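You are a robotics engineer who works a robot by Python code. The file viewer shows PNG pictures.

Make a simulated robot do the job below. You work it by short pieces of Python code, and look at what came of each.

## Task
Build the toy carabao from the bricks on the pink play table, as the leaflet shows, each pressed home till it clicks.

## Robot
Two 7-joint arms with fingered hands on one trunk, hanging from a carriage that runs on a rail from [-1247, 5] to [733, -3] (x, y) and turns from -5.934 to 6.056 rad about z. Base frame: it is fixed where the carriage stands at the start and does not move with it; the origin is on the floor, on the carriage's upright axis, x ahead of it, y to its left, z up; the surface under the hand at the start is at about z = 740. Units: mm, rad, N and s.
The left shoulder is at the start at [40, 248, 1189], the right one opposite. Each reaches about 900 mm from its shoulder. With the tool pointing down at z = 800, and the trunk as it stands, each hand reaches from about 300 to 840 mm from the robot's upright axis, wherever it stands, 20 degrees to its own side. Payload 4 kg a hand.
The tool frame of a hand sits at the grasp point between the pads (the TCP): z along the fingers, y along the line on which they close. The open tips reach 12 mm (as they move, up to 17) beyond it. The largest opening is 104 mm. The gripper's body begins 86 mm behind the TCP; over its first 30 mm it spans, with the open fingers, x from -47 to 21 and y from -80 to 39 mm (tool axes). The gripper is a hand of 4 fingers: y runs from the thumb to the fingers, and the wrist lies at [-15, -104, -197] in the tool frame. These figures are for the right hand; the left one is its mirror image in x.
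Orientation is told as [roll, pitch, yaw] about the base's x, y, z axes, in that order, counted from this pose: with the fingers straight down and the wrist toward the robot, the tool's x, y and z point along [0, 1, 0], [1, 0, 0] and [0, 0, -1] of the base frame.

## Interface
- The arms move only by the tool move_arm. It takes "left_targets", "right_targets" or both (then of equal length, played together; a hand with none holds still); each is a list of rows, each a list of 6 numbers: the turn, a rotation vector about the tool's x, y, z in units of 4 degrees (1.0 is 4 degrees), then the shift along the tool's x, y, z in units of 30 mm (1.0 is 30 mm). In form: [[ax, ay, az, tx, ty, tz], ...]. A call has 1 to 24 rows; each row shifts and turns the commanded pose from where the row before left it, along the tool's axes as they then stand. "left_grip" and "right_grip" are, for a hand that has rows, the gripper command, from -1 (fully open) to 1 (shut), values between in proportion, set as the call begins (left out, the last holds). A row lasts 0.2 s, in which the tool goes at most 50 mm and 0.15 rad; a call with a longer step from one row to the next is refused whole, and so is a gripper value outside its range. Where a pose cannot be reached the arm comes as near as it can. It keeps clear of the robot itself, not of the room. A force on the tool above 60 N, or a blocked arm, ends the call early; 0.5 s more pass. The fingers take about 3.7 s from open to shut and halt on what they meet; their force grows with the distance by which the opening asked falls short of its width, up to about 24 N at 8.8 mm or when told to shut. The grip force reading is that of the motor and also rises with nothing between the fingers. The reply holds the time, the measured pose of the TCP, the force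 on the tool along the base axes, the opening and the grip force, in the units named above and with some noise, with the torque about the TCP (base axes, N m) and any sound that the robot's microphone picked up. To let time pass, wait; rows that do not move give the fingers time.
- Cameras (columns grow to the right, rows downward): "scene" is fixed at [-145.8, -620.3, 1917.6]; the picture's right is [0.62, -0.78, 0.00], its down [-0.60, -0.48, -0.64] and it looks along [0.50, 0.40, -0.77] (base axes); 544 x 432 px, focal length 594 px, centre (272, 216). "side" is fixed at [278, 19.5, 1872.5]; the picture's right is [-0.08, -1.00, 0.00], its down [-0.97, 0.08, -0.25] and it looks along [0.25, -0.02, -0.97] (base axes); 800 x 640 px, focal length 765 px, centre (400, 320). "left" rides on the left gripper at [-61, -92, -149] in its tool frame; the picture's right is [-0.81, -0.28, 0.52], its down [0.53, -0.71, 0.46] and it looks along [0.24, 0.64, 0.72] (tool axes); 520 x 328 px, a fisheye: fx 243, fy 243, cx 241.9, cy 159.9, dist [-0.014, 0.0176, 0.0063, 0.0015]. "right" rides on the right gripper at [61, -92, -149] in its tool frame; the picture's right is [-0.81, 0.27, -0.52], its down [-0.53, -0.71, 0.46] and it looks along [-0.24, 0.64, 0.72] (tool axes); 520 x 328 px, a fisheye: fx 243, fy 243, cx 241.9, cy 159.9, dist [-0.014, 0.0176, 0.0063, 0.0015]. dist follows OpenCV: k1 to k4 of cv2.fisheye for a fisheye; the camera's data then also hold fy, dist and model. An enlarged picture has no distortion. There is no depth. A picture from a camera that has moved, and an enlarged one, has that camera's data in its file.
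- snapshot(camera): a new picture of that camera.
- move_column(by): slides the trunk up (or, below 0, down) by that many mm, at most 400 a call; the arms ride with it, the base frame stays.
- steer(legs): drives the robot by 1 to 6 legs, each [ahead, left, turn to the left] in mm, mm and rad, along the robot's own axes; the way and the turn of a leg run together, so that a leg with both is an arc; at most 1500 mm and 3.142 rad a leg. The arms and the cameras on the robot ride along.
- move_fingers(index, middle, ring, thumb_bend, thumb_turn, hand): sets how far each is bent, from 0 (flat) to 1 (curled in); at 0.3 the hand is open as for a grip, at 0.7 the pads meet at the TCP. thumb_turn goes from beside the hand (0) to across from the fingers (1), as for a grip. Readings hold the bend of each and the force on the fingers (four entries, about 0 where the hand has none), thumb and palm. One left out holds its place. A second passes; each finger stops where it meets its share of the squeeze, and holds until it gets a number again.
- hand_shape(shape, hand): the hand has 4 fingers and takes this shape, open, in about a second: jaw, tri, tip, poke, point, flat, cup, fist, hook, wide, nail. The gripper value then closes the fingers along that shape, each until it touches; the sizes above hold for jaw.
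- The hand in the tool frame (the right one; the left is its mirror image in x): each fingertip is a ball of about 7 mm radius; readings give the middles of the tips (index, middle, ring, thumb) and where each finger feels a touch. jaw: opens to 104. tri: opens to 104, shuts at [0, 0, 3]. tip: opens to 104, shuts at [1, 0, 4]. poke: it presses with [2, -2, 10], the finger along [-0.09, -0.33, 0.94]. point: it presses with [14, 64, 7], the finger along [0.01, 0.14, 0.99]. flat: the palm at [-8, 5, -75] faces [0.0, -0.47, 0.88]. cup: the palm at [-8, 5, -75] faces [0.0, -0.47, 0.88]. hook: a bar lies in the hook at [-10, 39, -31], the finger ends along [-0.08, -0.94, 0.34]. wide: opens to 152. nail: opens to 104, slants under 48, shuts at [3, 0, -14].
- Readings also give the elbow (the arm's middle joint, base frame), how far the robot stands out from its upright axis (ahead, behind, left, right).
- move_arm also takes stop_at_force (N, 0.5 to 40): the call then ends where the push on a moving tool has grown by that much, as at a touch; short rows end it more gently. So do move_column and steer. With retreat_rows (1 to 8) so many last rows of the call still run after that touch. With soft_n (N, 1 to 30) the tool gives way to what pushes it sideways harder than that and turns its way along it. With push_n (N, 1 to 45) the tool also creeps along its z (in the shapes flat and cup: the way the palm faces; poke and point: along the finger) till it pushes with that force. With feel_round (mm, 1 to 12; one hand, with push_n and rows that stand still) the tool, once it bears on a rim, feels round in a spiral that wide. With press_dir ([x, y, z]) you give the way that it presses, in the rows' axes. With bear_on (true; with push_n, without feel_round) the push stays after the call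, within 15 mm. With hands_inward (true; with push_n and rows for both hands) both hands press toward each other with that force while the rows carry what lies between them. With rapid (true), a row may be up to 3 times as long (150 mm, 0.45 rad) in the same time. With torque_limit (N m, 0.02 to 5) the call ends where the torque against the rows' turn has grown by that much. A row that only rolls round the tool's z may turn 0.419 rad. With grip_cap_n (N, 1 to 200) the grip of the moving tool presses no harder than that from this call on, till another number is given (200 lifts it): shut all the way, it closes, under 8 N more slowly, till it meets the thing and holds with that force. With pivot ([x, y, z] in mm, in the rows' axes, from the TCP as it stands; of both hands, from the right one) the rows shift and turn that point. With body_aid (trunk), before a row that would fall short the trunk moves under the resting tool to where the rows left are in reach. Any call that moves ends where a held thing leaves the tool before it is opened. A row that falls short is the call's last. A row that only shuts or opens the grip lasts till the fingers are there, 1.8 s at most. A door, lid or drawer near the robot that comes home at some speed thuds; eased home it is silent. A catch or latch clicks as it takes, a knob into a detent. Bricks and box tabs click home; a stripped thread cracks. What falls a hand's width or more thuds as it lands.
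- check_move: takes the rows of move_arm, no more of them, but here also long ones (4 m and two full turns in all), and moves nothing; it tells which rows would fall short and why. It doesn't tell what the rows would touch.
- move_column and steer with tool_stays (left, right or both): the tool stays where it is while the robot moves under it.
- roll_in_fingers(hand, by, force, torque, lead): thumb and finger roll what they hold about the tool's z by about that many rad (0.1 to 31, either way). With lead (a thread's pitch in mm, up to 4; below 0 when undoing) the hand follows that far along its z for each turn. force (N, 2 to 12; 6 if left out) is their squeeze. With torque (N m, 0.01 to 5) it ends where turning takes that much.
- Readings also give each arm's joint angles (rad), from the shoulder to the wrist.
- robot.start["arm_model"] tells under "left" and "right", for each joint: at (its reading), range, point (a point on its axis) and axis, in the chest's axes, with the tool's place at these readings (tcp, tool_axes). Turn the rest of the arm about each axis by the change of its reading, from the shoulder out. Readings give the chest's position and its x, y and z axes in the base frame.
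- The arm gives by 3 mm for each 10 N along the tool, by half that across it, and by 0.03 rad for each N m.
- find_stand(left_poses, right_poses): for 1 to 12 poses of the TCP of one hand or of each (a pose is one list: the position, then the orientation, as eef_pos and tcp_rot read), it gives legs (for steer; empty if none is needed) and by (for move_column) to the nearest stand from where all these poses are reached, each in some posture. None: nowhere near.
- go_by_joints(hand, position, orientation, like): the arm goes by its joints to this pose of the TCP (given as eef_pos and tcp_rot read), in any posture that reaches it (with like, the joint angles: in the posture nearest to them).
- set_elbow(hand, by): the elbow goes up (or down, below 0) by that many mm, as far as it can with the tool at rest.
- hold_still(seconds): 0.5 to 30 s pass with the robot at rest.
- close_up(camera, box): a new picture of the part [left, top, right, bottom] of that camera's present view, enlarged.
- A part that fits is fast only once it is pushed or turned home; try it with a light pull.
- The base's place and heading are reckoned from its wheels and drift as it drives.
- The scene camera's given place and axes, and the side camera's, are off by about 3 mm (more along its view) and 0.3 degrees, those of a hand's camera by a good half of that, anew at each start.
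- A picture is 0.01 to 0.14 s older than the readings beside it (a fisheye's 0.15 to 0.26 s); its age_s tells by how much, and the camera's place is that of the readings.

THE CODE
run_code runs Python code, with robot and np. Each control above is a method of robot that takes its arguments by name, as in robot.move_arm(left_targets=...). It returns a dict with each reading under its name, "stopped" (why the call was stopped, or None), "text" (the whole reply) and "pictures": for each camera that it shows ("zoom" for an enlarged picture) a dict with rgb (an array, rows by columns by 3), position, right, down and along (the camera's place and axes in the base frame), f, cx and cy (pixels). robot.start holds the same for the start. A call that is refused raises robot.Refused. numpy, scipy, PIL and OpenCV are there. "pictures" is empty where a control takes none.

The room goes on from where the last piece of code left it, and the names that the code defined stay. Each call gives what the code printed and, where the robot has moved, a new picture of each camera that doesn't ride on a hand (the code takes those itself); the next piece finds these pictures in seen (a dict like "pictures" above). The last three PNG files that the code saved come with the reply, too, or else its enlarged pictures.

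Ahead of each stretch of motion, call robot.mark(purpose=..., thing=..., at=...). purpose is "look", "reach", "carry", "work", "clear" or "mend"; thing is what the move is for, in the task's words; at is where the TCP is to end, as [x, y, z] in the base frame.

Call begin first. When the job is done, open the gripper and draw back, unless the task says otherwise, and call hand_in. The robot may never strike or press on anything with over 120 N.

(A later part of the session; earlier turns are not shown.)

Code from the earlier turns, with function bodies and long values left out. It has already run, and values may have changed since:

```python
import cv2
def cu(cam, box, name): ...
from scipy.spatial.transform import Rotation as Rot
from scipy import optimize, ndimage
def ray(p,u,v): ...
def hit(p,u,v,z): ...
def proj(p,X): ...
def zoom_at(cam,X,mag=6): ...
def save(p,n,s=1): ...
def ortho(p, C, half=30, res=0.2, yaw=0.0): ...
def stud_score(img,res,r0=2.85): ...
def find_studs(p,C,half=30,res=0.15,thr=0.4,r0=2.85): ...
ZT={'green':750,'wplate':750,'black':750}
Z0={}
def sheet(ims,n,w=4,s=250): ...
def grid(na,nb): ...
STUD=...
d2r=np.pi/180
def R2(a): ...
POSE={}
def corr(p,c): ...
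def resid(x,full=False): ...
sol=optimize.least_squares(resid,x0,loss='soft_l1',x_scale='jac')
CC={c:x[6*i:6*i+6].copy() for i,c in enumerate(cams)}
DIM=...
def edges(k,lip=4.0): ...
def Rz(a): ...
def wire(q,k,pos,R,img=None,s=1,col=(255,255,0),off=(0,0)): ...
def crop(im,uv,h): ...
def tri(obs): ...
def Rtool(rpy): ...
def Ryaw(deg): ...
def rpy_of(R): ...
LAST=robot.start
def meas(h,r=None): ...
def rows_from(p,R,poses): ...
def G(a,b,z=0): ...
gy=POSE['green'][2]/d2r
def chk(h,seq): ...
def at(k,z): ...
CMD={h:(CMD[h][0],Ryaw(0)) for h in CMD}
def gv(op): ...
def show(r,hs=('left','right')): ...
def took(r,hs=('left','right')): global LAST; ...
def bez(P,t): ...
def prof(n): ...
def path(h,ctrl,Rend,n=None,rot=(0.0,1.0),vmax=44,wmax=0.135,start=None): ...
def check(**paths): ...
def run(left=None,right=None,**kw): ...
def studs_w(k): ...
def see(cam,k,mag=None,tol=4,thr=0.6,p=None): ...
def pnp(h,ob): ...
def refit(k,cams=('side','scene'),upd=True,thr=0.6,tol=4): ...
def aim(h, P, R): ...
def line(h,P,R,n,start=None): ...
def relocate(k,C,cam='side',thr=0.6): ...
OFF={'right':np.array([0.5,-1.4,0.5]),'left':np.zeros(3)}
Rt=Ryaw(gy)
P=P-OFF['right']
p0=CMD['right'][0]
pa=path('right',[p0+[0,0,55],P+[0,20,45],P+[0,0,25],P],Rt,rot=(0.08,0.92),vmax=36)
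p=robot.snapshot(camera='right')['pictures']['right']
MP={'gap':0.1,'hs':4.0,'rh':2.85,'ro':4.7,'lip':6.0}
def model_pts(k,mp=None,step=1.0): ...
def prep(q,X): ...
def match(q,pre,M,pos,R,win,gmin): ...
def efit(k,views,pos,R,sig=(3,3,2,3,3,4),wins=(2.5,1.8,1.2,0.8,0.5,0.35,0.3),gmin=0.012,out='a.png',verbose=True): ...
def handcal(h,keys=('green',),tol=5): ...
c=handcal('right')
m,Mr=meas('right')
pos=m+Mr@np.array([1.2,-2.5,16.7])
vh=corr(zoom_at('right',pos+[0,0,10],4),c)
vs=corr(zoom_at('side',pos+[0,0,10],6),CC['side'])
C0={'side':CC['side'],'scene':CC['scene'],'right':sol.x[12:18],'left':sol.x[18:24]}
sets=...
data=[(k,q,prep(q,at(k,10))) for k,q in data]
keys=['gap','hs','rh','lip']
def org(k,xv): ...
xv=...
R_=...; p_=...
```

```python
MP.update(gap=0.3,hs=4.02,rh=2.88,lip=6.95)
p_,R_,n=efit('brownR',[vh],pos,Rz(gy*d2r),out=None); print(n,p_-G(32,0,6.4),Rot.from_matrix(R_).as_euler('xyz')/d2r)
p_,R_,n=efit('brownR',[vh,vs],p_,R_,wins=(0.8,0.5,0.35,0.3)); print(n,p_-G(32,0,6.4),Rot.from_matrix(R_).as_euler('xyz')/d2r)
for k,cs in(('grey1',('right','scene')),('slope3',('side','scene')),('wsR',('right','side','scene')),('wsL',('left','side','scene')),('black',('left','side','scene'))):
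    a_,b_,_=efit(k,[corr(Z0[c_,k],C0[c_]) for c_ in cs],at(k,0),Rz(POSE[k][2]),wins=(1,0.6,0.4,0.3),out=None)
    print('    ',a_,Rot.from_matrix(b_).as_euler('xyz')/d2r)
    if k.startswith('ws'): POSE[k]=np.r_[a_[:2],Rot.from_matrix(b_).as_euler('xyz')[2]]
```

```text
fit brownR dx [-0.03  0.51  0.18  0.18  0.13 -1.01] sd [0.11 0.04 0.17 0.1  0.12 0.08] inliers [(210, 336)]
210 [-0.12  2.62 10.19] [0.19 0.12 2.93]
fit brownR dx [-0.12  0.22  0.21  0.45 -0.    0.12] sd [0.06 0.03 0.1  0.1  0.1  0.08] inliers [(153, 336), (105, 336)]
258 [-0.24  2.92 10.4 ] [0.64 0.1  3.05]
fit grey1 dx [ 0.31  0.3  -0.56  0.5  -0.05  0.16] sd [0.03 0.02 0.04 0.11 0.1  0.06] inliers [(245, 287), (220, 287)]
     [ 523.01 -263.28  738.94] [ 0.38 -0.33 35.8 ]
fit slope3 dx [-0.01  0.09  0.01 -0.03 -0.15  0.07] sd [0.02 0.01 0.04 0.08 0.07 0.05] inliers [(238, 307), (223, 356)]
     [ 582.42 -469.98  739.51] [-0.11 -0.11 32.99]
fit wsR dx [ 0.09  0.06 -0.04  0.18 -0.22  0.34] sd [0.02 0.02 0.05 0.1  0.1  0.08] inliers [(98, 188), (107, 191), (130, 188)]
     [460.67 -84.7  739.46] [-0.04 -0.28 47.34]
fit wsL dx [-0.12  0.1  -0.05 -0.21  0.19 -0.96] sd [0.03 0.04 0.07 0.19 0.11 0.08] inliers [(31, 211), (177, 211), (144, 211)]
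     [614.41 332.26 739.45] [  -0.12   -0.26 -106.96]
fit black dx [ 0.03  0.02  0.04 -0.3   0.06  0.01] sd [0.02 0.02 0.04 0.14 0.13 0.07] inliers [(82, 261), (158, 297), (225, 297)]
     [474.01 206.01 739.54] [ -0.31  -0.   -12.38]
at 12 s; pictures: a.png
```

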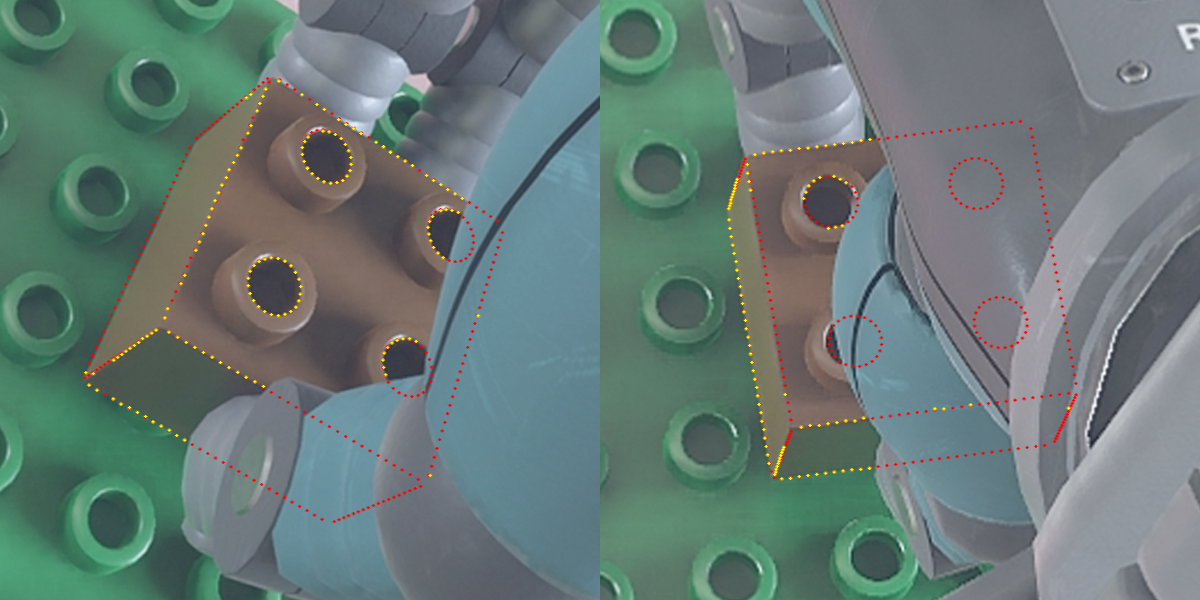

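```python
def eul(R): return Rot.from_matrix(R).as_euler('xyz')/d2r
def corrected(h,p_,R_,T,RT,tilt=True):
    # commanded pose that takes the held piece from (p_,R_) to (T,RT)
    D=RT@R_.T
    if not tilt: D=Rz(Rot.from_matrix(D).as_rotvec()[2])
    m,M=meas(h); p,Q=CMD[h]
    return p+(T+D@(m-p_))-m, D@Q
INH={}
def hold(h,p_,R_):
    m,M=meas(h); INH[h]=(M.T@(p_-m),M.T@R_)
def look(h,k,T,RT,cams=('side',),keys=('green',),mag=4,wins=(1.8,1.2,0.8,0.5,0.35,0.3),out='a.png',sig=(3,3,2,3,3,4)):
    global vh,VS
    c=handcal(h,keys); m,M=meas(h); pos=m+M@INH[h][0]; R=M@INH[h][1]
    vh=corr(zoom_at(h,pos+[0,0,DIM[k][2]/2],mag),c); VS=[corr(zoom_at(c_,pos+[0,0,10],6),CC[c_]) for c_ in cams]
    p1,R1,n=efit(k,[vh],pos,R,wins=wins,out=None if cams else out,sig=sig); print('  hand only: off',p1-T,'rot',eul(R1@RT.T))
    if cams:
        p1,R1,n=efit(k,[vh]+VS,p1,R1,wins=(1.0,0.7,0.5,0.35,0.3),out=out,sig=sig); print('  all: off',p1-T,'rot',eul(R1@RT.T))
    hold(h,p1,R1); print('  in hand',INH[h][0]); return p1,R1
hold('right',p_,R_)
T=G(32,0,6.4); RT=Rz(gy*d2r)
P,R=corrected('right',p_,R_,T+[0,0,5.5],RT,tilt=False)
run(right=line('right',P,R,2))
```

```text
t 12.3 stopped: None
right pos [623.4, -147.4, 767.6] rot [0.17 0.17 4.87] F [0.3, 0.2, -0.1] T [-0.04, 0.0, 0.01] gap 21.7 ff 24.0 [12.0, 11.2, 0.0, 0.1, 23.1, 0.0] 
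   tips [[8.9, 17.9, 4.2], [-8.3, 17.5, 4.2], [-25.8, -5.0, -66.0], [0.7, -22.1, 3.5]] q [0.801, 0.576, -1.094, 1.506, 0.489, -1.056, 0.84]
  * right_touch : [[10.7, 13.8, 3.9], [-7.5, 12.8, 4.0], None, [1.0, -17.3, 3.2]]
  * right joints allow a turn about the tool's z of : [1.92, -1.92]
    right meas-cmd [ 1.5  -0.28  0.4 ] [0.16 0.19 0.04]
at 12 s; pictures: scene, side
```

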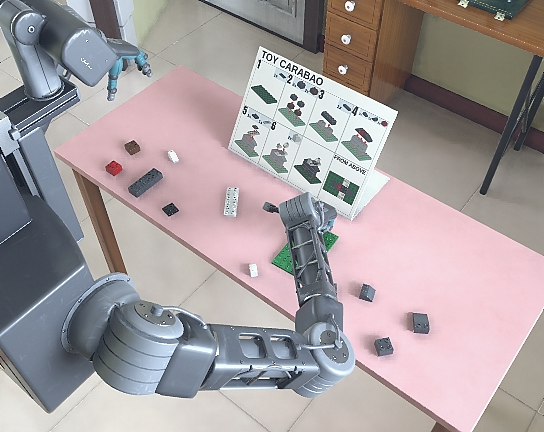

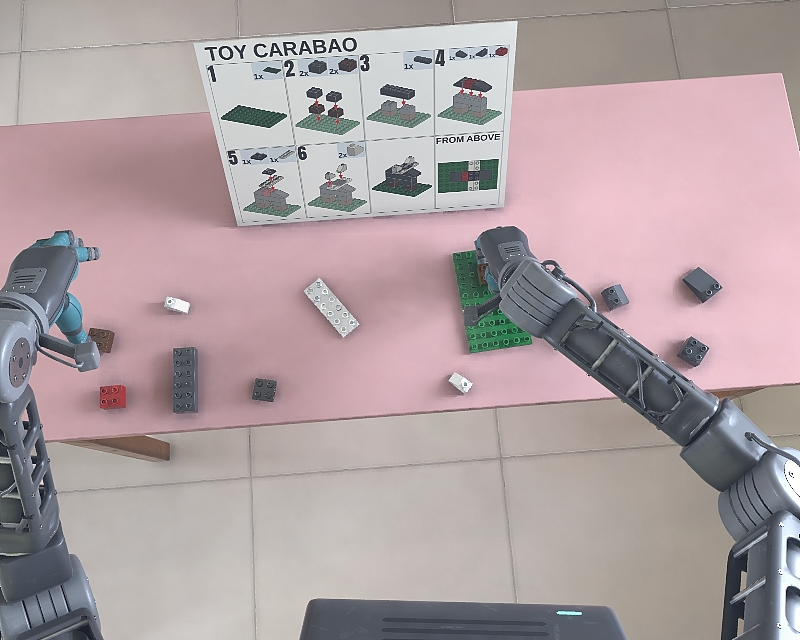

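```python
p_,R_=look('right','brownR',T,RT)
```

```text
pnp right 78 c [ 0.71  0.5   2.77  0.02 -0.16  0.14] rms 0.07
fit brownR dx [-0.73  1.15  0.57 -0.41 -0.15 -0.23] sd [0.11 0.04 0.17 0.1  0.12 0.08] inliers [(204, 336)]
  hand only: off [0.31 0.18 5.97] rot [ 0.28  0.05 -0.25]
fit brownR dx [-0.04 -0.04  0.05 -0.16  0.04 -0.03] sd [0.05 0.02 0.09 0.08 0.11 0.06] inliers [(202, 336), (149, 336)]
  all: off [0.26 0.11 6.02] rot [ 0.12  0.09 -0.29]
  in hand [ 3.14 -3.28 15.7 ]
at 12 s; pictures: a.png
```

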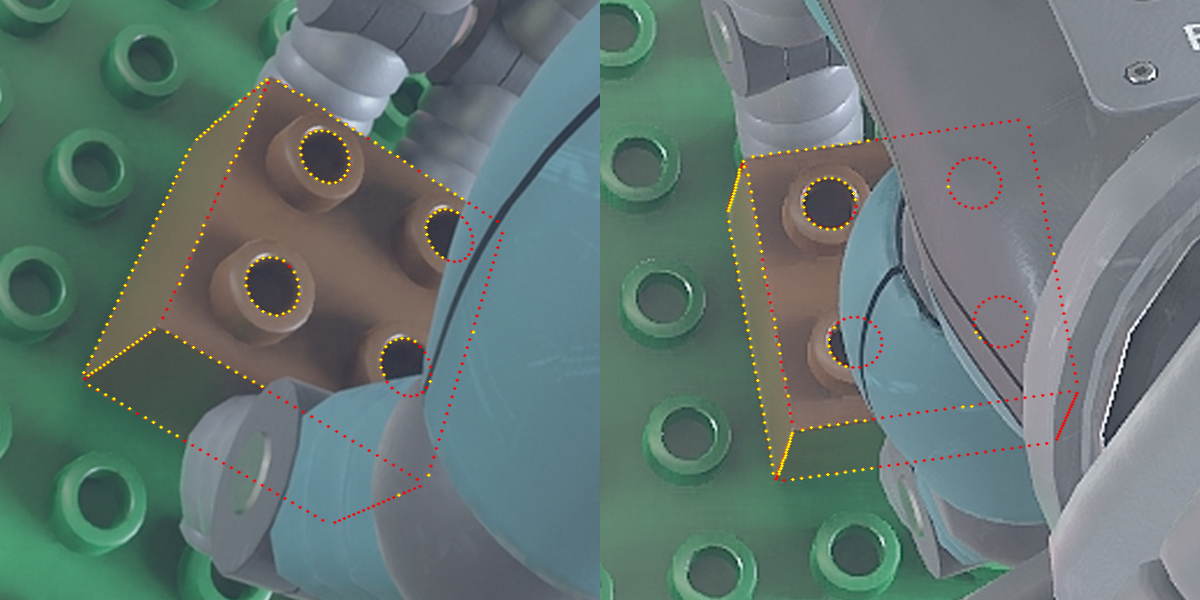

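```python
P,R=corrected('right',p_,R_,T+[0,0,4.6],RT,tilt=False)
robot.mark(purpose='work',thing='brown 2x2 brick',at=(P-[0,0,4.6]).tolist())
pa=[(P-[0,0,d],R) for d in np.linspace(0,4.6+4.5,7)]
r=run(right=pa)
```

```text
t 14.0 stopped: None
right pos [622.5, -147.9, 761.7] rot [0.34 0.06 5.27] F [-2.6, -0.1, 10.4] T [0.02, 0.08, -0.03] gap 21.7 ff 24.0 [13.4, 10.8, 0.1, 0.1, 27.0, 0.0] 
   tips [[8.9, 17.9, 4.2], [-9.3, 17.0, 4.2], [-25.8, -5.0, -66.0], [0.2, -22.7, 3.6]] q [0.794, 0.576, -1.096, 1.497, 0.487, -1.035, 0.829]
  * right_touch : [[9.0, 14.3, 4.8], [-8.1, 12.8, 4.6], None, [1.5, -17.9, 3.3]]
  * right joints allow a turn about the tool's z of : [1.92, -1.745]
    right meas-cmd [ 0.85 -0.69  5.02] [0.34 0.09 0.16]
at 14 s; pictures: scene, side
```

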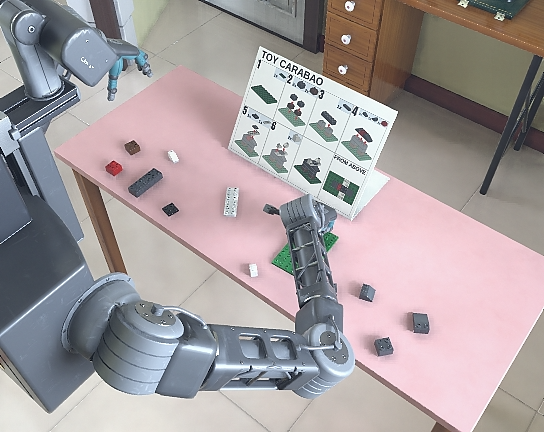

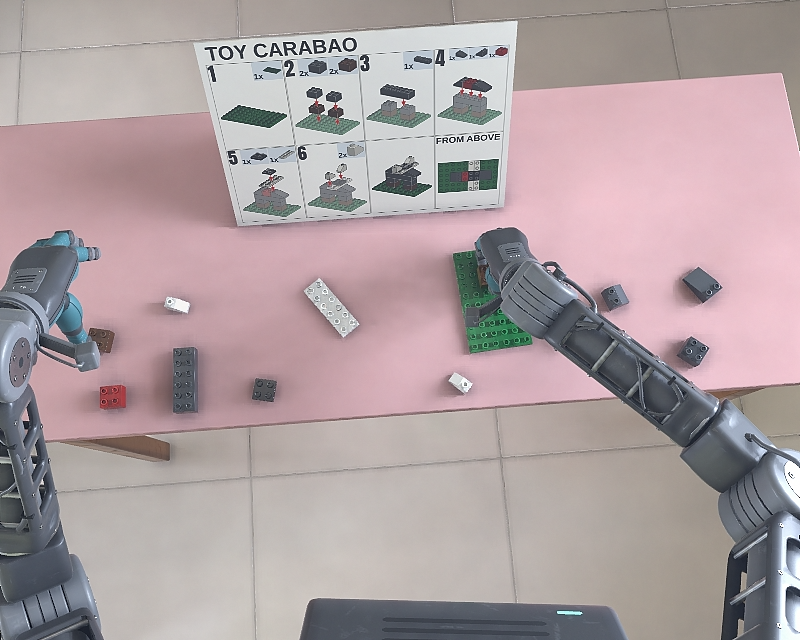

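```python
p_,R_=look('right','brownR',T,RT,wins=(2.5,1.8,1.2,0.8,0.5,0.35,0.3))
```

```text
pnp right 75 c [ 0.78 -1.14  1.61  0.01 -0.15  0.02] rms 0.061
fit brownR dx [ 0.9   0.23  2.08  1.09  0.29 -0.01] sd [0.1  0.04 0.16 0.1  0.12 0.08] inliers [(206, 336)]
  hand only: off [0.23 0.05 2.2 ] rot [1.39 0.27 0.11]
fit brownR dx [-0.8   0.22  1.07 -0.32  0.53 -0.21] sd [0.08 0.03 0.12 0.09 0.12 0.07] inliers [(189, 336), (37, 336)]
  all: off [-0.66  0.22  3.27] rot [ 1.07  0.8  -0.11]
  in hand [ 3.74 -3.26 12.56]
at 14 s; pictures: a.png
```

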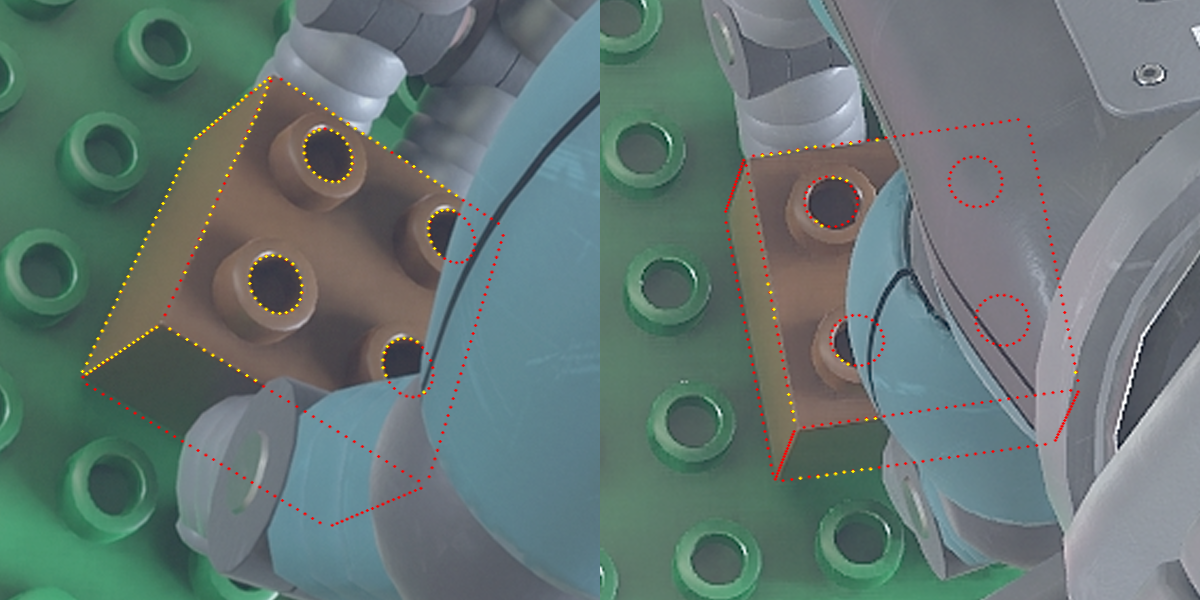

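```python
refit('green')
P,R=CMD['right']
r=run(right=[(P-[0,0,d],R) for d in (1.5,3,4.5)])
print(r['text'][-400:])
```

```text
green side 28 [-0.2  -0.28]
  green scene 14 [-0.28 -0.41]
green change [-0.23 -0.32] -0.06
t 14.8 stopped: None
right pos [624.0, -147.6, 762.5] rot [0.34 0.   5.27] F [-5.3, -0.8, 17.1] T [-0.01, 0.23, 0.01] gap 22.0 ff 23.8 [13.6, 10.5, 0.0, 0.1, 33.2, 0.0] 
   tips [[9.0, 16.6, 5.0], [-9.3, 17.0, 4.2], [-25.8, -5.0, -66.0], [0.2, -22.7, 3.6]] q [0.805, 0.578, -1.114, 1.492, 0.49, -1.026, 0.841]
  * right_touch : [[8.6, 13.9, 4.0], [-9.4, 13.2, 4.1], None, [0.1, -20.0, 4.7]]
  * right joints allow a turn about the tool's z of : [1.92, -1.745]
    right meas-cmd [ 2.35 -0.39 10.32] [0.34 0.03 0.16]
: [0.805, 0.578, -1.114, 1.492, 0.49, -1.026, 0.841]
right_elbow: [256.0, -402.8, 1001.0]
right joints allow a turn about the tool's z of: [1.92, -1.745]
trunk travel left (down, up): [-311.0, 452.0]
robot x, y, heading: [3.2, 1.2, 0.001]
stands out: [680.0, 94.0, 491.0, 485.0]
chest position: [-0.2, -0.9, 1190.1]
chest axes: [[1.0, -0.0001, 0.0004], [0.0001, 1.0, -0.0006], [-0.0004, 0.0006, 1.0]]
at 15 s; pictures: scene, side, 187_zoom.png, 188_zoom.png
```

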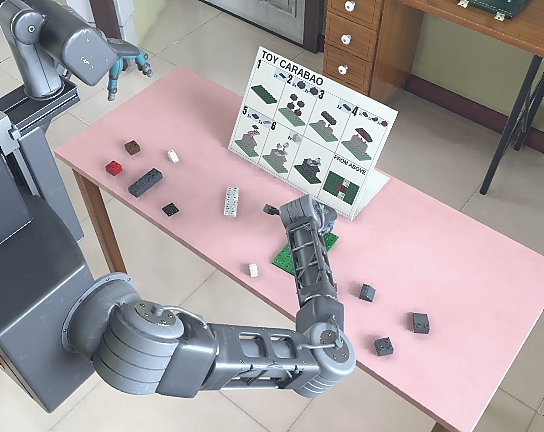

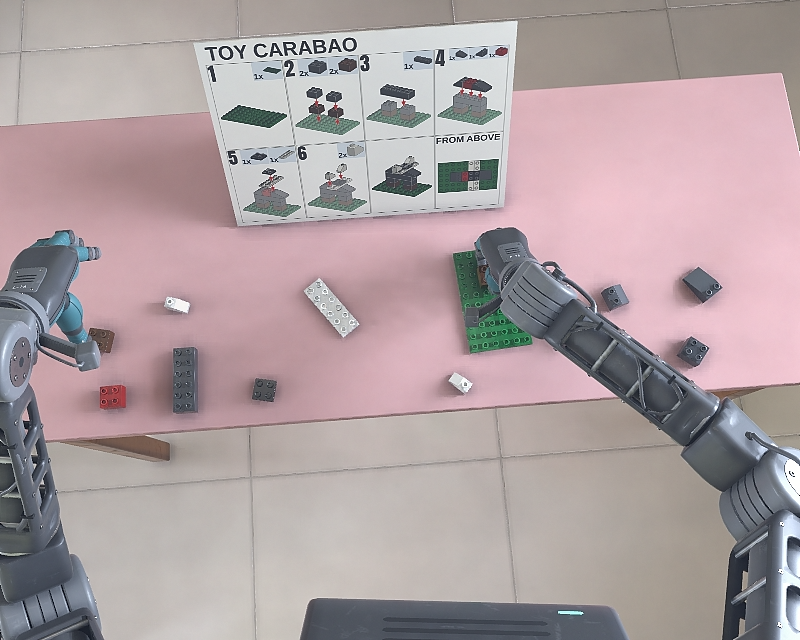

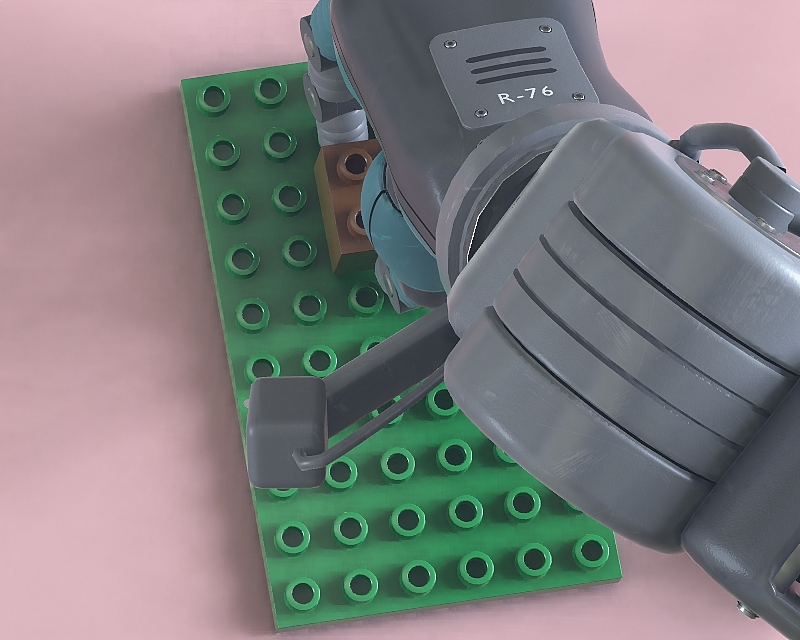

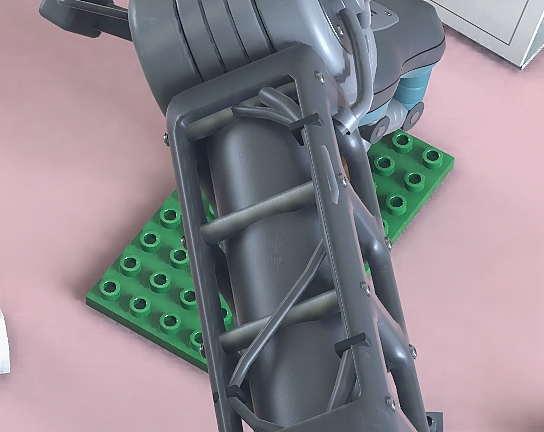

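```python
refit('green'); gy=POSE['green'][2]/d2r; T=G(32,0,6.4); RT=Rz(gy*d2r)
p_,R_=look('right','brownR',T,RT,wins=(2.5,1.8,1.2,0.8,0.5,0.35,0.3))
```

```text
green side 28 [0.05 0.02]
  green scene 14 [-0.02 -0.11]
green change [ 0.03 -0.  ] 0.0
pnp right 75 c [ 1.94  0.68  2.85  0.14 -0.17  0.13] rms 0.062
fit brownR dx [-0.93 -0.82 -3.58  0.07 -0.63  0.12] sd [0.11 0.04 0.17 0.11 0.12 0.08] inliers [(191, 336)]
  hand only: off [0.23 0.06 0.48] rot [1.14 0.12 0.06]
fit brownR dx [-0.08 -0.01  0.11 -0.15  0.01 -0.04] sd [0.05 0.02 0.09 0.08 0.11 0.06] inliers [(187, 336), (152, 336)]
  all: off [0.15 0.02 0.6 ] rot [1.   0.13 0.02]
  in hand [ 2.96 -4.23 16.02]
at 15 s; pictures: a.png
```

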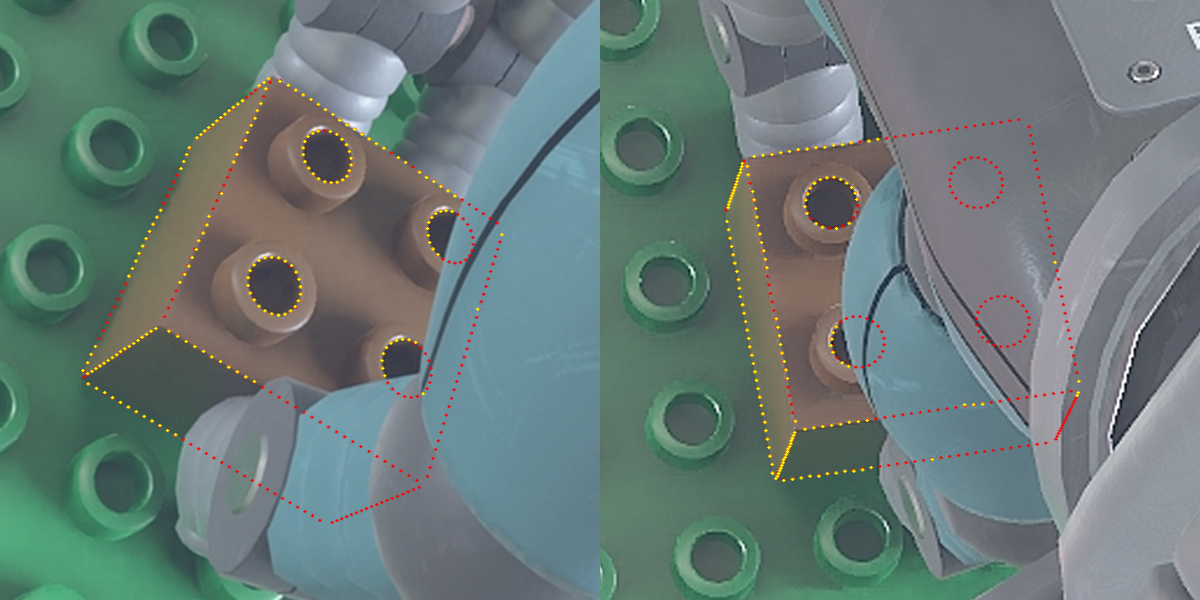

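```python
P,R=CMD['right']
r=run(right=[(P+np.array([-0.8,0,-3.5])*f,R) for f in (0.5,1)])
```

```text
t 15.3 stopped: None
right pos [624.5, -147.5, 762.3] rot [0.4  0.17 5.39] F [-6.2, -1.5, 24.8] T [-0.01, 0.4, -0.02] gap 22.1 ff 24.1 [13.9, 10.0, 0.0, 0.0, 40.5, 0.1] 
   tips [[9.0, 16.6, 5.0], [-8.7, 15.9, 3.4], [-25.8, -5.0, -66.0], [0.6, -23.6, 2.8]] q [0.805, 0.576, -1.112, 1.491, 0.494, -1.026, 0.84]
  * right_touch : [[8.1, 14.2, 5.4], [-9.2, 12.3, 4.1], None, [-1.1, -22.3, 5.8]]
  * right joints allow a turn about the tool's z of : [1.92, -1.745]
    right meas-cmd [ 3.65 -0.29 13.62] [0.38 0.21 0.27]
at 15 s; pictures: scene, side
```

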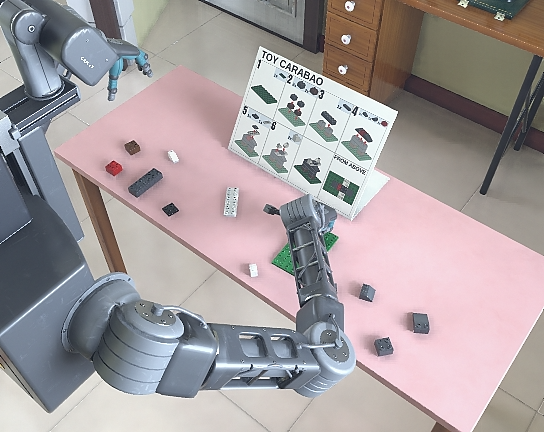

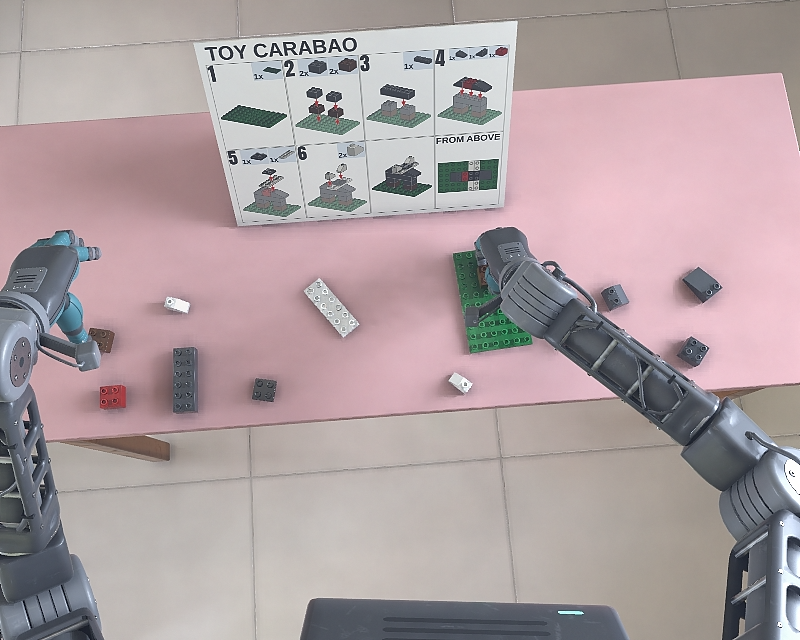

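```python
refit('green'); gy=POSE['green'][2]/d2r; T=G(32,0,6.4); RT=Rz(gy*d2r)
p_,R_=look('right','brownR',T,RT,wins=(2.5,1.8,1.2,0.8,0.5,0.35,0.3))
```

```text
green side 27 [0.03 0.03]
  green scene 15 [-0.05 -0.09]
green change [0.02 0.01] 0.0
pnp right 75 c [ 1.26  1.02  1.95  0.1  -0.05  0.12] rms 0.057
fit brownR dx [-0.36 -0.04  0.06  0.07 -0.15 -0.03] sd [0.11 0.04 0.17 0.11 0.12 0.08] inliers [(187, 336)]
  hand only: off [0.24 0.09 0.47] rot [1.11 0.15 0.11]
fit brownR dx [-0.07 -0.04  0.09 -0.2   0.01 -0.09] sd [0.05 0.02 0.09 0.08 0.1  0.06] inliers [(183, 336), (149, 336)]
  all: off [0.18 0.01 0.57] rot [0.91 0.16 0.02]
  in hand [ 2.9  -4.64 15.87]
at 15 s; pictures: a.png
```

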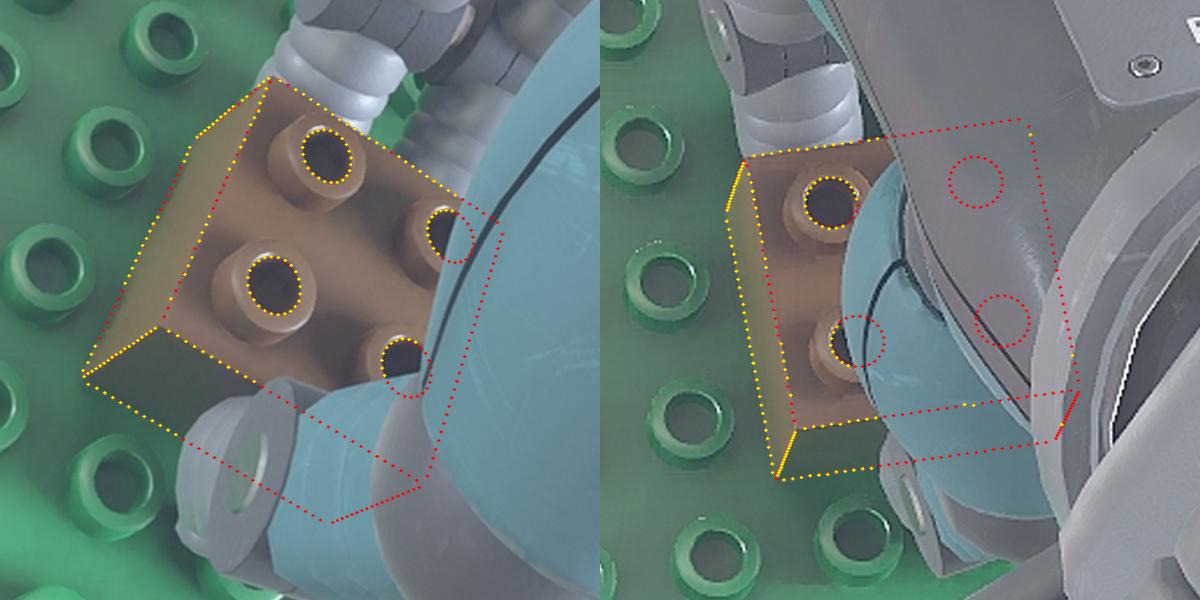

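```python
def camframe(q): return q['position'],np.array([q['right'],q['down'],q['along']]).T
HE={}
def set_he(h):
    p=robot.snapshot(camera=h)['pictures'][h]; m,M=meas(h); o,B=camframe(corr(p,CC[h])); HE[h]=(M.T@(o-m),M.T@B); print('HE',HE[h][0])
set_he('right')
def tcp_true(h,q):
    o,B=camframe(q); M=B@HE[h][1].T; return o-M@HE[h][0],M
m,M=tcp_true('right',vh); print('true tcp',m,rpy_of(M)/d2r,'in hand',M.T@(p_-m), 'cmd',CMD['right'][0])
P,R=CMD['right']; P=P+[0.8,0,0]
robot.mark(purpose='mend',thing='brown 2x2 brick',at=(P+[0,0,16.5]).tolist())
r=run(right=[(P+[0,0,d],R) for d in (7,12.5,13,15,16.5)],right_grip=gv(40))
```

```text
HE [  60.03  -89.63 -149.17]
true tcp [ 623.1  -147.95  759.93] [0.52 0.08 5.28] in hand [ 3.2  -3.24 13.49] cmd [ 620.85 -147.21  748.68]
t 16.6 stopped: None
right pos [622.0, -146.4, 765.3] rot [0.11 0.23 5.27] F [-0.7, 0.3, 0.3] T [0.01, -0.03, 0.0] gap 42.2 ff 0.1 [0.0, 0.0, 0.0, 0.0, 0.0, 0.0] 
   tips [[8.4, 27.7, 3.1], [-8.8, 27.5, 4.0], [-24.9, -6.3, -55.9], [-0.2, -27.6, 3.4]] q [0.805, 0.579, -1.108, 1.503, 0.492, -1.042, 0.84]
  * right joints allow a turn about the tool's z of : [1.92, -1.745]
    right meas-cmd [0.35 0.81 0.12] [0.09 0.24 0.16]
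at 17 s; pictures: scene, side
```

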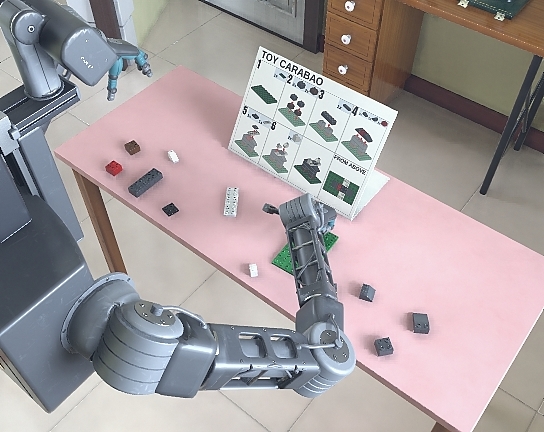

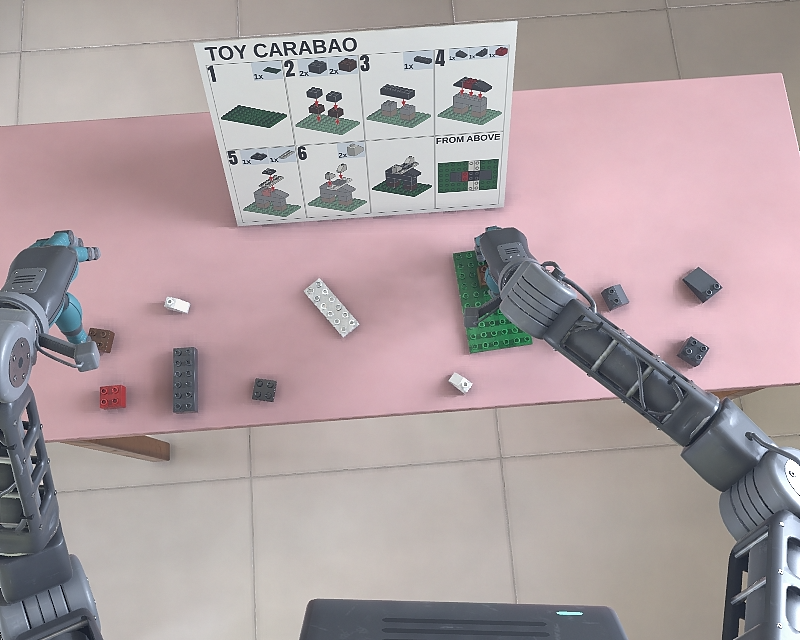

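```python
refit('green'); gy=POSE['green'][2]/d2r; T=G(32,0,6.4); RT=Rz(gy*d2r)
hold('right',T+[0,0,0.5],RT)
p_,R_=look('right','brownR',T,RT,wins=(2.5,1.8,1.2,0.8,0.5,0.35,0.3))
m,M=tcp_true('right',vh); print('true tcp',m,rpy_of(M)/d2r,'in hand',M.T@(p_-m), 'true-cmd',m-CMD['right'][0])
```

```text
green side 28 [0.03 0.01]
  green scene 13 [-0.03 -0.12]
green change [ 0.02 -0.  ] -0.0
pnp right 74 c [ 0.81  0.77  3.71  0.13 -0.03  0.1 ] rms 0.051
fit brownR dx [ 0.07 -0.08  0.22  0.97 -0.14  0.17] sd [0.09 0.04 0.15 0.11 0.11 0.08] inliers [(210, 336)]
  hand only: off [0.09 0.08 0.73] rot [ 0.97 -0.14  0.16]
fit brownR dx [ 0.03 -0.04 -0.07 -0.04  0.06 -0.06] sd [0.05 0.02 0.09 0.08 0.09 0.06] inliers [(208, 336), (142, 336)]
  all: off [0.11 0.03 0.65] rot [ 0.93 -0.07  0.1 ]
  in hand [ 1.66 -2.27 18.76]
true tcp [ 621.27 -147.46  762.12] [0.24 0.27 5.2 ] in hand [ 2.61 -1.45 15.59] true-cmd [-0.38 -0.25 -3.06]
at 17 s; pictures: a.png
```

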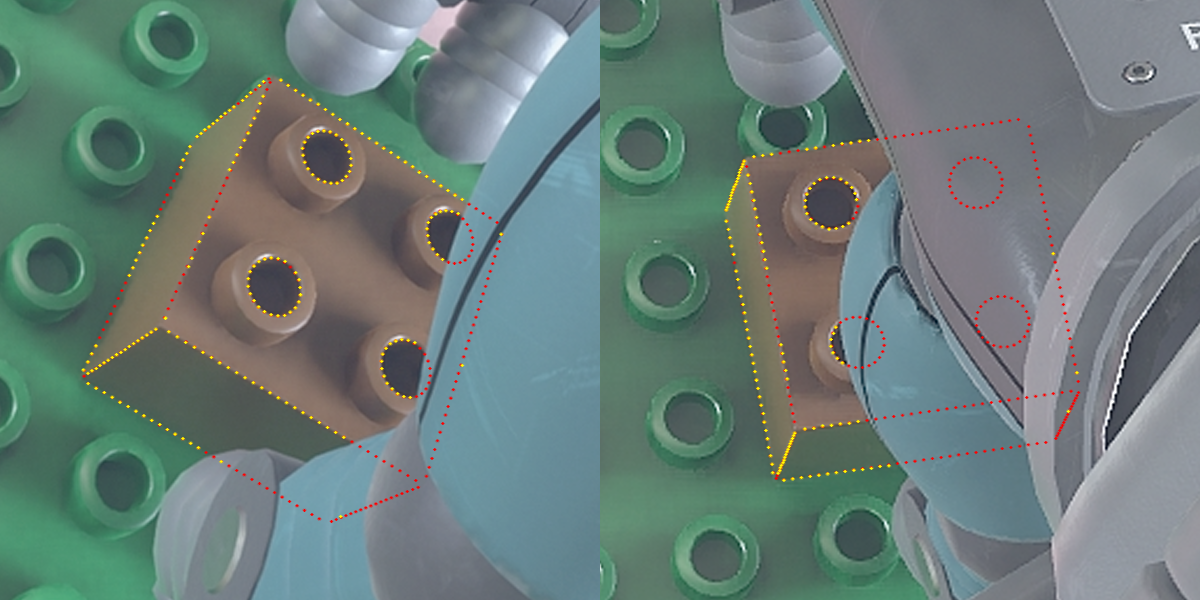

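```python
def ballfit(q,X,r=6.8,out=None):
    # fit the silhouette circle of a fingertip ball; returns the pixel of its centre
    pre=prep(q,X); sc,gx,gy_=pre; V=X-q['position']; V/=np.linalg.norm(V); e1=np.cross(V,q['down']); e1/=np.linalg.norm(e1); e2=np.cross(V,e1)
    t=np.linspace(0,2*np.pi,90,endpoint=False); D=np.cos(t)[:,None]*e1+np.sin(t)[:,None]*e2; return D
def tipshow(h,views,m,M,n='b.png',half=45,tips=None):
    ims=[]
    for q in views:
        sc=400/half/(q['f']/((m-q['position'])@q['along'])); im=cv2.resize((255*(q['rgb']/255.)**0.7).astype(np.uint8),None,fx=sc,fy=sc,interpolation=cv2.INTER_CUBIC)
        for t in (tips if tips is not None else LAST[h+'_fingertips']):
            X=m+M@np.array(t); D=ballfit(q,X)
            for a in proj(q,np.vstack([X+7*D[::2],X]))*sc-0.5: cv2.circle(im,(int(a[0]*16),int(a[1]*16)),16,(255,0,0),-1,cv2.LINE_AA,4)
        ims.append(('',crop(im,np.clip(proj(q,m)*sc,0,[im.shape[1],im.shape[0]]),400)))
    sheet(ims,n,min(2,len(ims)),700)
tipshow('right',[vh,VS[0]],m,M)
```

```text
at 17 s; pictures: b.png
```

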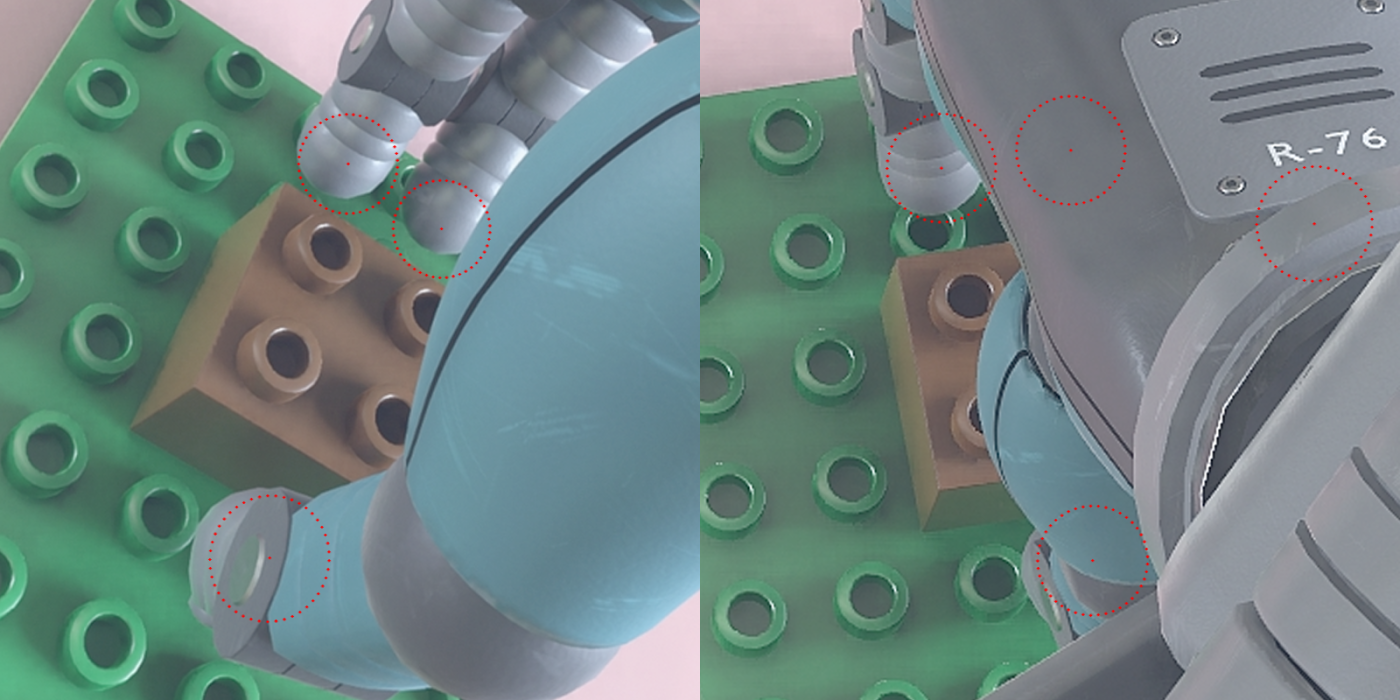

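```python
CC['right']=np.array([1.6,0.05,2.57,0.08,-0.08,0.07]); set_he('right')
P,R=CMD['right']; P=P+[0.4,1.0,1.0]
r=run(right=[(P,R)]*4,right_grip=1.0)
robot.mark(purpose='work',thing='brown 2x2 brick',at=(P-[0,0,1]).tolist())
if r['right_finger_force']>18:
    r=run(right=[(P+np.array([-1.0,0,-10.5])*f,R) for f in (0.25,0.5,0.75,1)])
```

```text
HE [  58.83  -90.27 -147.75]
t 17.9 stopped: None
right pos [622.7, -146.2, 764.6] rot [0.11 0.23 5.27] F [0.2, -1.2, 0.2] T [-0.03, -0.06, 0.02] gap 28.0 ff 24.1 [9.8, 9.6, 0.0, 0.0, 19.6, 0.0] 
   tips [[9.2, 21.3, 4.0], [-9.3, 20.7, 3.2], [-25.0, -6.5, -57.9], [0.3, -20.2, 3.1]] q [0.806, 0.578, -1.108, 1.501, 0.494, -1.042, 0.838]
  * left_mean force : [0.11, 0.18, 0.24]
  * right_mean force : [-0.1, -0.44, 0.17]
  * right_touch : [[8.8, 15.3, 4.5], [-8.2, 16.5, 3.1], None, [0.0, -15.1, 3.5]]
  * right joints allow a turn about the tool's z of : [1.92, -1.92]
    right meas-cmd [ 0.65  0.01 -1.58] [0.09 0.24 0.16]
t 19.0 stopped: None
right pos [622.8, -145.0, 764.3] rot [ 0.17 -0.23  5.39] F [-3.9, 0.0, 14.1] T [-0.04, 0.03, 0.01] gap 25.3 ff 24.0 [10.9, 11.0, 0.0, 0.0, 26.1, 0.0] 
   tips [[8.4, 20.3, 2.2], [-9.4, 19.9, 2.8], [-25.3, -5.3, -66.7], [0.0, -20.5, 3.2]] q [0.801, 0.576, -1.107, 1.499, 0.487, -1.031, 0.84]
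  * right_touch : [[9.2, 16.4, 2.5], [-9.0, 15.2, 3.3], None, [0.0, -15.7, 2.4]]
  * right joints allow a turn about the tool's z of : [1.92, -1.745]
  * heard : click
    right meas-cmd [1.75 1.21 8.62] [ 0.19 -0.21  0.27]
at 19 s; pictures: scene, side
```

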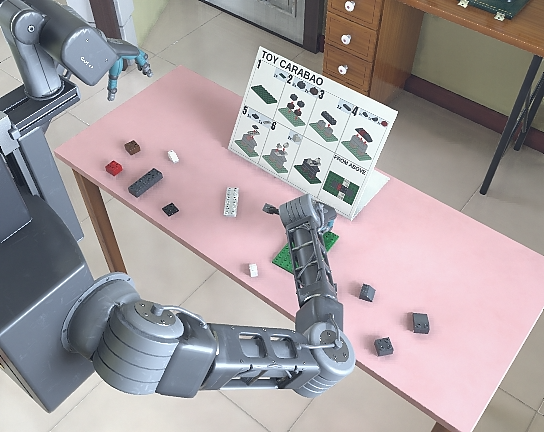

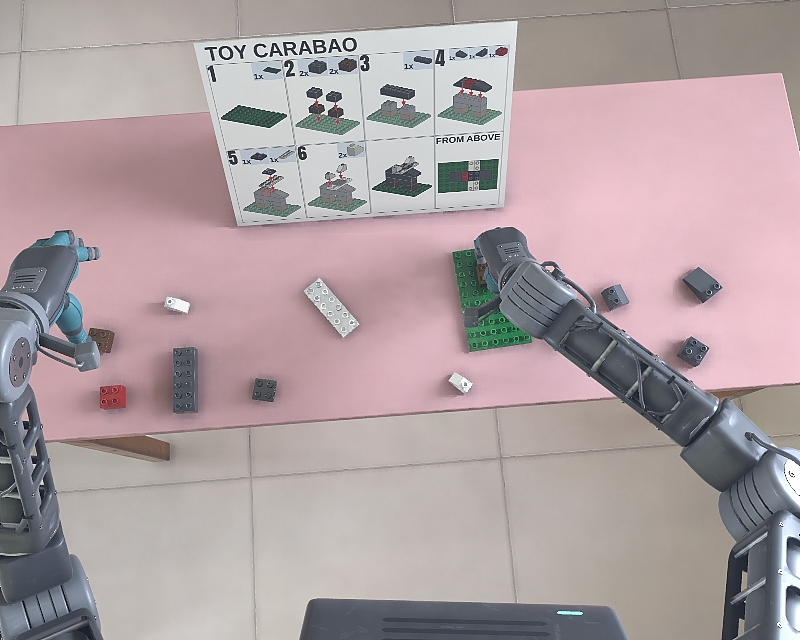

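```python
def regreen():
    global gy
    refit('green'); gy=POSE['green'][2]/d2r
def inhand(h,p_):
    m,M=tcp_true(h,vh); print('true tcp',m,rpy_of(M)/d2r,'in hand',M.T@(p_-m), 'true-cmd',m-CMD[h][0]); return m,M
regreen(); T=G(32,0,6.4); RT=Rz(gy*d2r)
p_,R_=look('right','brownR',T,RT,wins=(2.5,1.8,1.2,0.8,0.5,0.35,0.3)); m,M=inhand('right',p_)
```

```text
green side 27 [2.56 0.54]
  green scene 12 [2.52 0.41]
green change [2.57 0.55] 0.06
pnp right 76 c [ 1.34  0.01  2.31  0.03 -0.1   0.07] rms 0.074
fit brownR dx [ 1.84 -0.76  0.   -0.55  0.4  -0.  ] sd [0.11 0.04 0.17 0.1  0.12 0.08] inliers [(193, 336)]
  hand only: off [ 0.27  0.02 -0.36] rot [ 0.48 -0.12  0.16]
fit brownR dx [-0.07 -0.01  0.09 -0.1   0.05 -0.07] sd [0.06 0.02 0.1  0.08 0.11 0.06] inliers [(192, 336), (135, 336)]
  all: off [ 0.19 -0.01 -0.28] rot [ 0.38 -0.07  0.08]
  in hand [ 0.62 -0.67 18.68]
true tcp [ 623.69 -145.56  763.65] [ 0.38 -0.23  5.37] in hand [ 1.19 -1.5  18.03] true-cmd [2.64 0.65 7.96]
at 19 s; pictures: a.png
```

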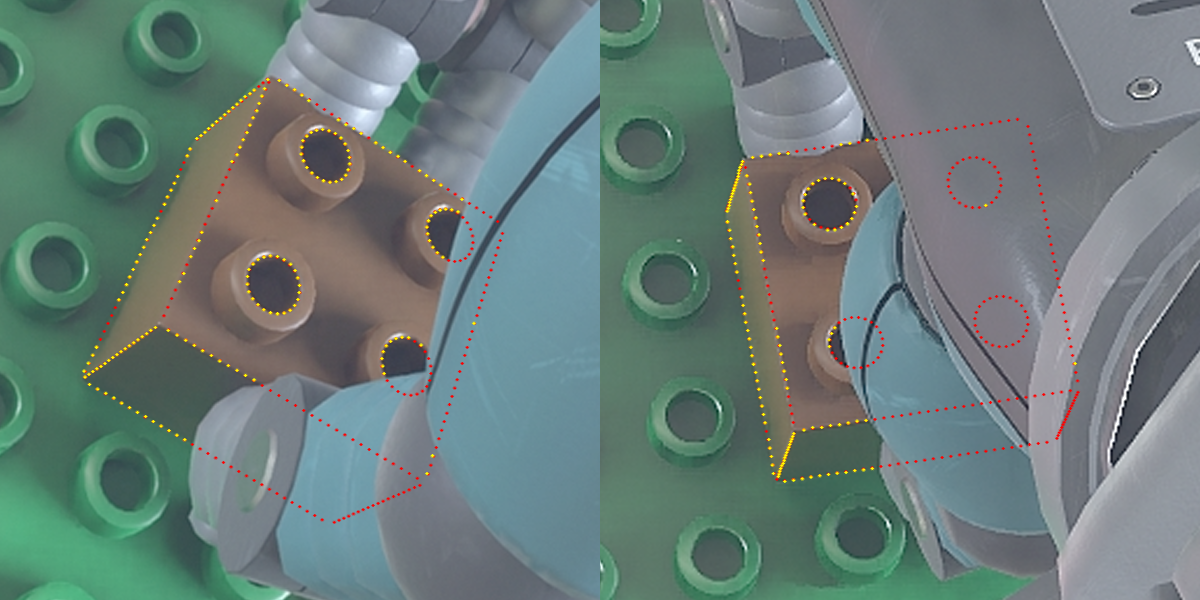

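```python
P,R=CMD['right']; P1=P+[1.0,0,11.3]
r=run(right=line('right',P1,R,3))
```

```text
t 20.1 stopped: None
right pos [622.8, -147.0, 766.5] rot [0.06 0.23 5.21] F [0.0, 0.3, 0.1] T [0.0, -0.04, 0.03] gap 24.6 ff 23.9 [11.4, 10.8, 0.0, 0.0, 22.3, 0.1] 
   tips [[9.2, 20.4, 4.7], [-9.0, 20.1, 3.4], [-25.3, -5.3, -66.7], [0.0, -20.5, 3.2]] q [0.805, 0.579, -1.103, 1.506, 0.494, -1.047, 0.836]
  * right_touch : [[9.5, 15.6, 3.9], [-9.1, 15.6, 2.9], None, [0.0, -15.8, 2.3]]
  * right joints allow a turn about the tool's z of : [1.92, -1.92]
    right meas-cmd [ 0.75 -0.79 -0.48] [0.04 0.23 0.1 ]
at 20 s; pictures: scene, side
```

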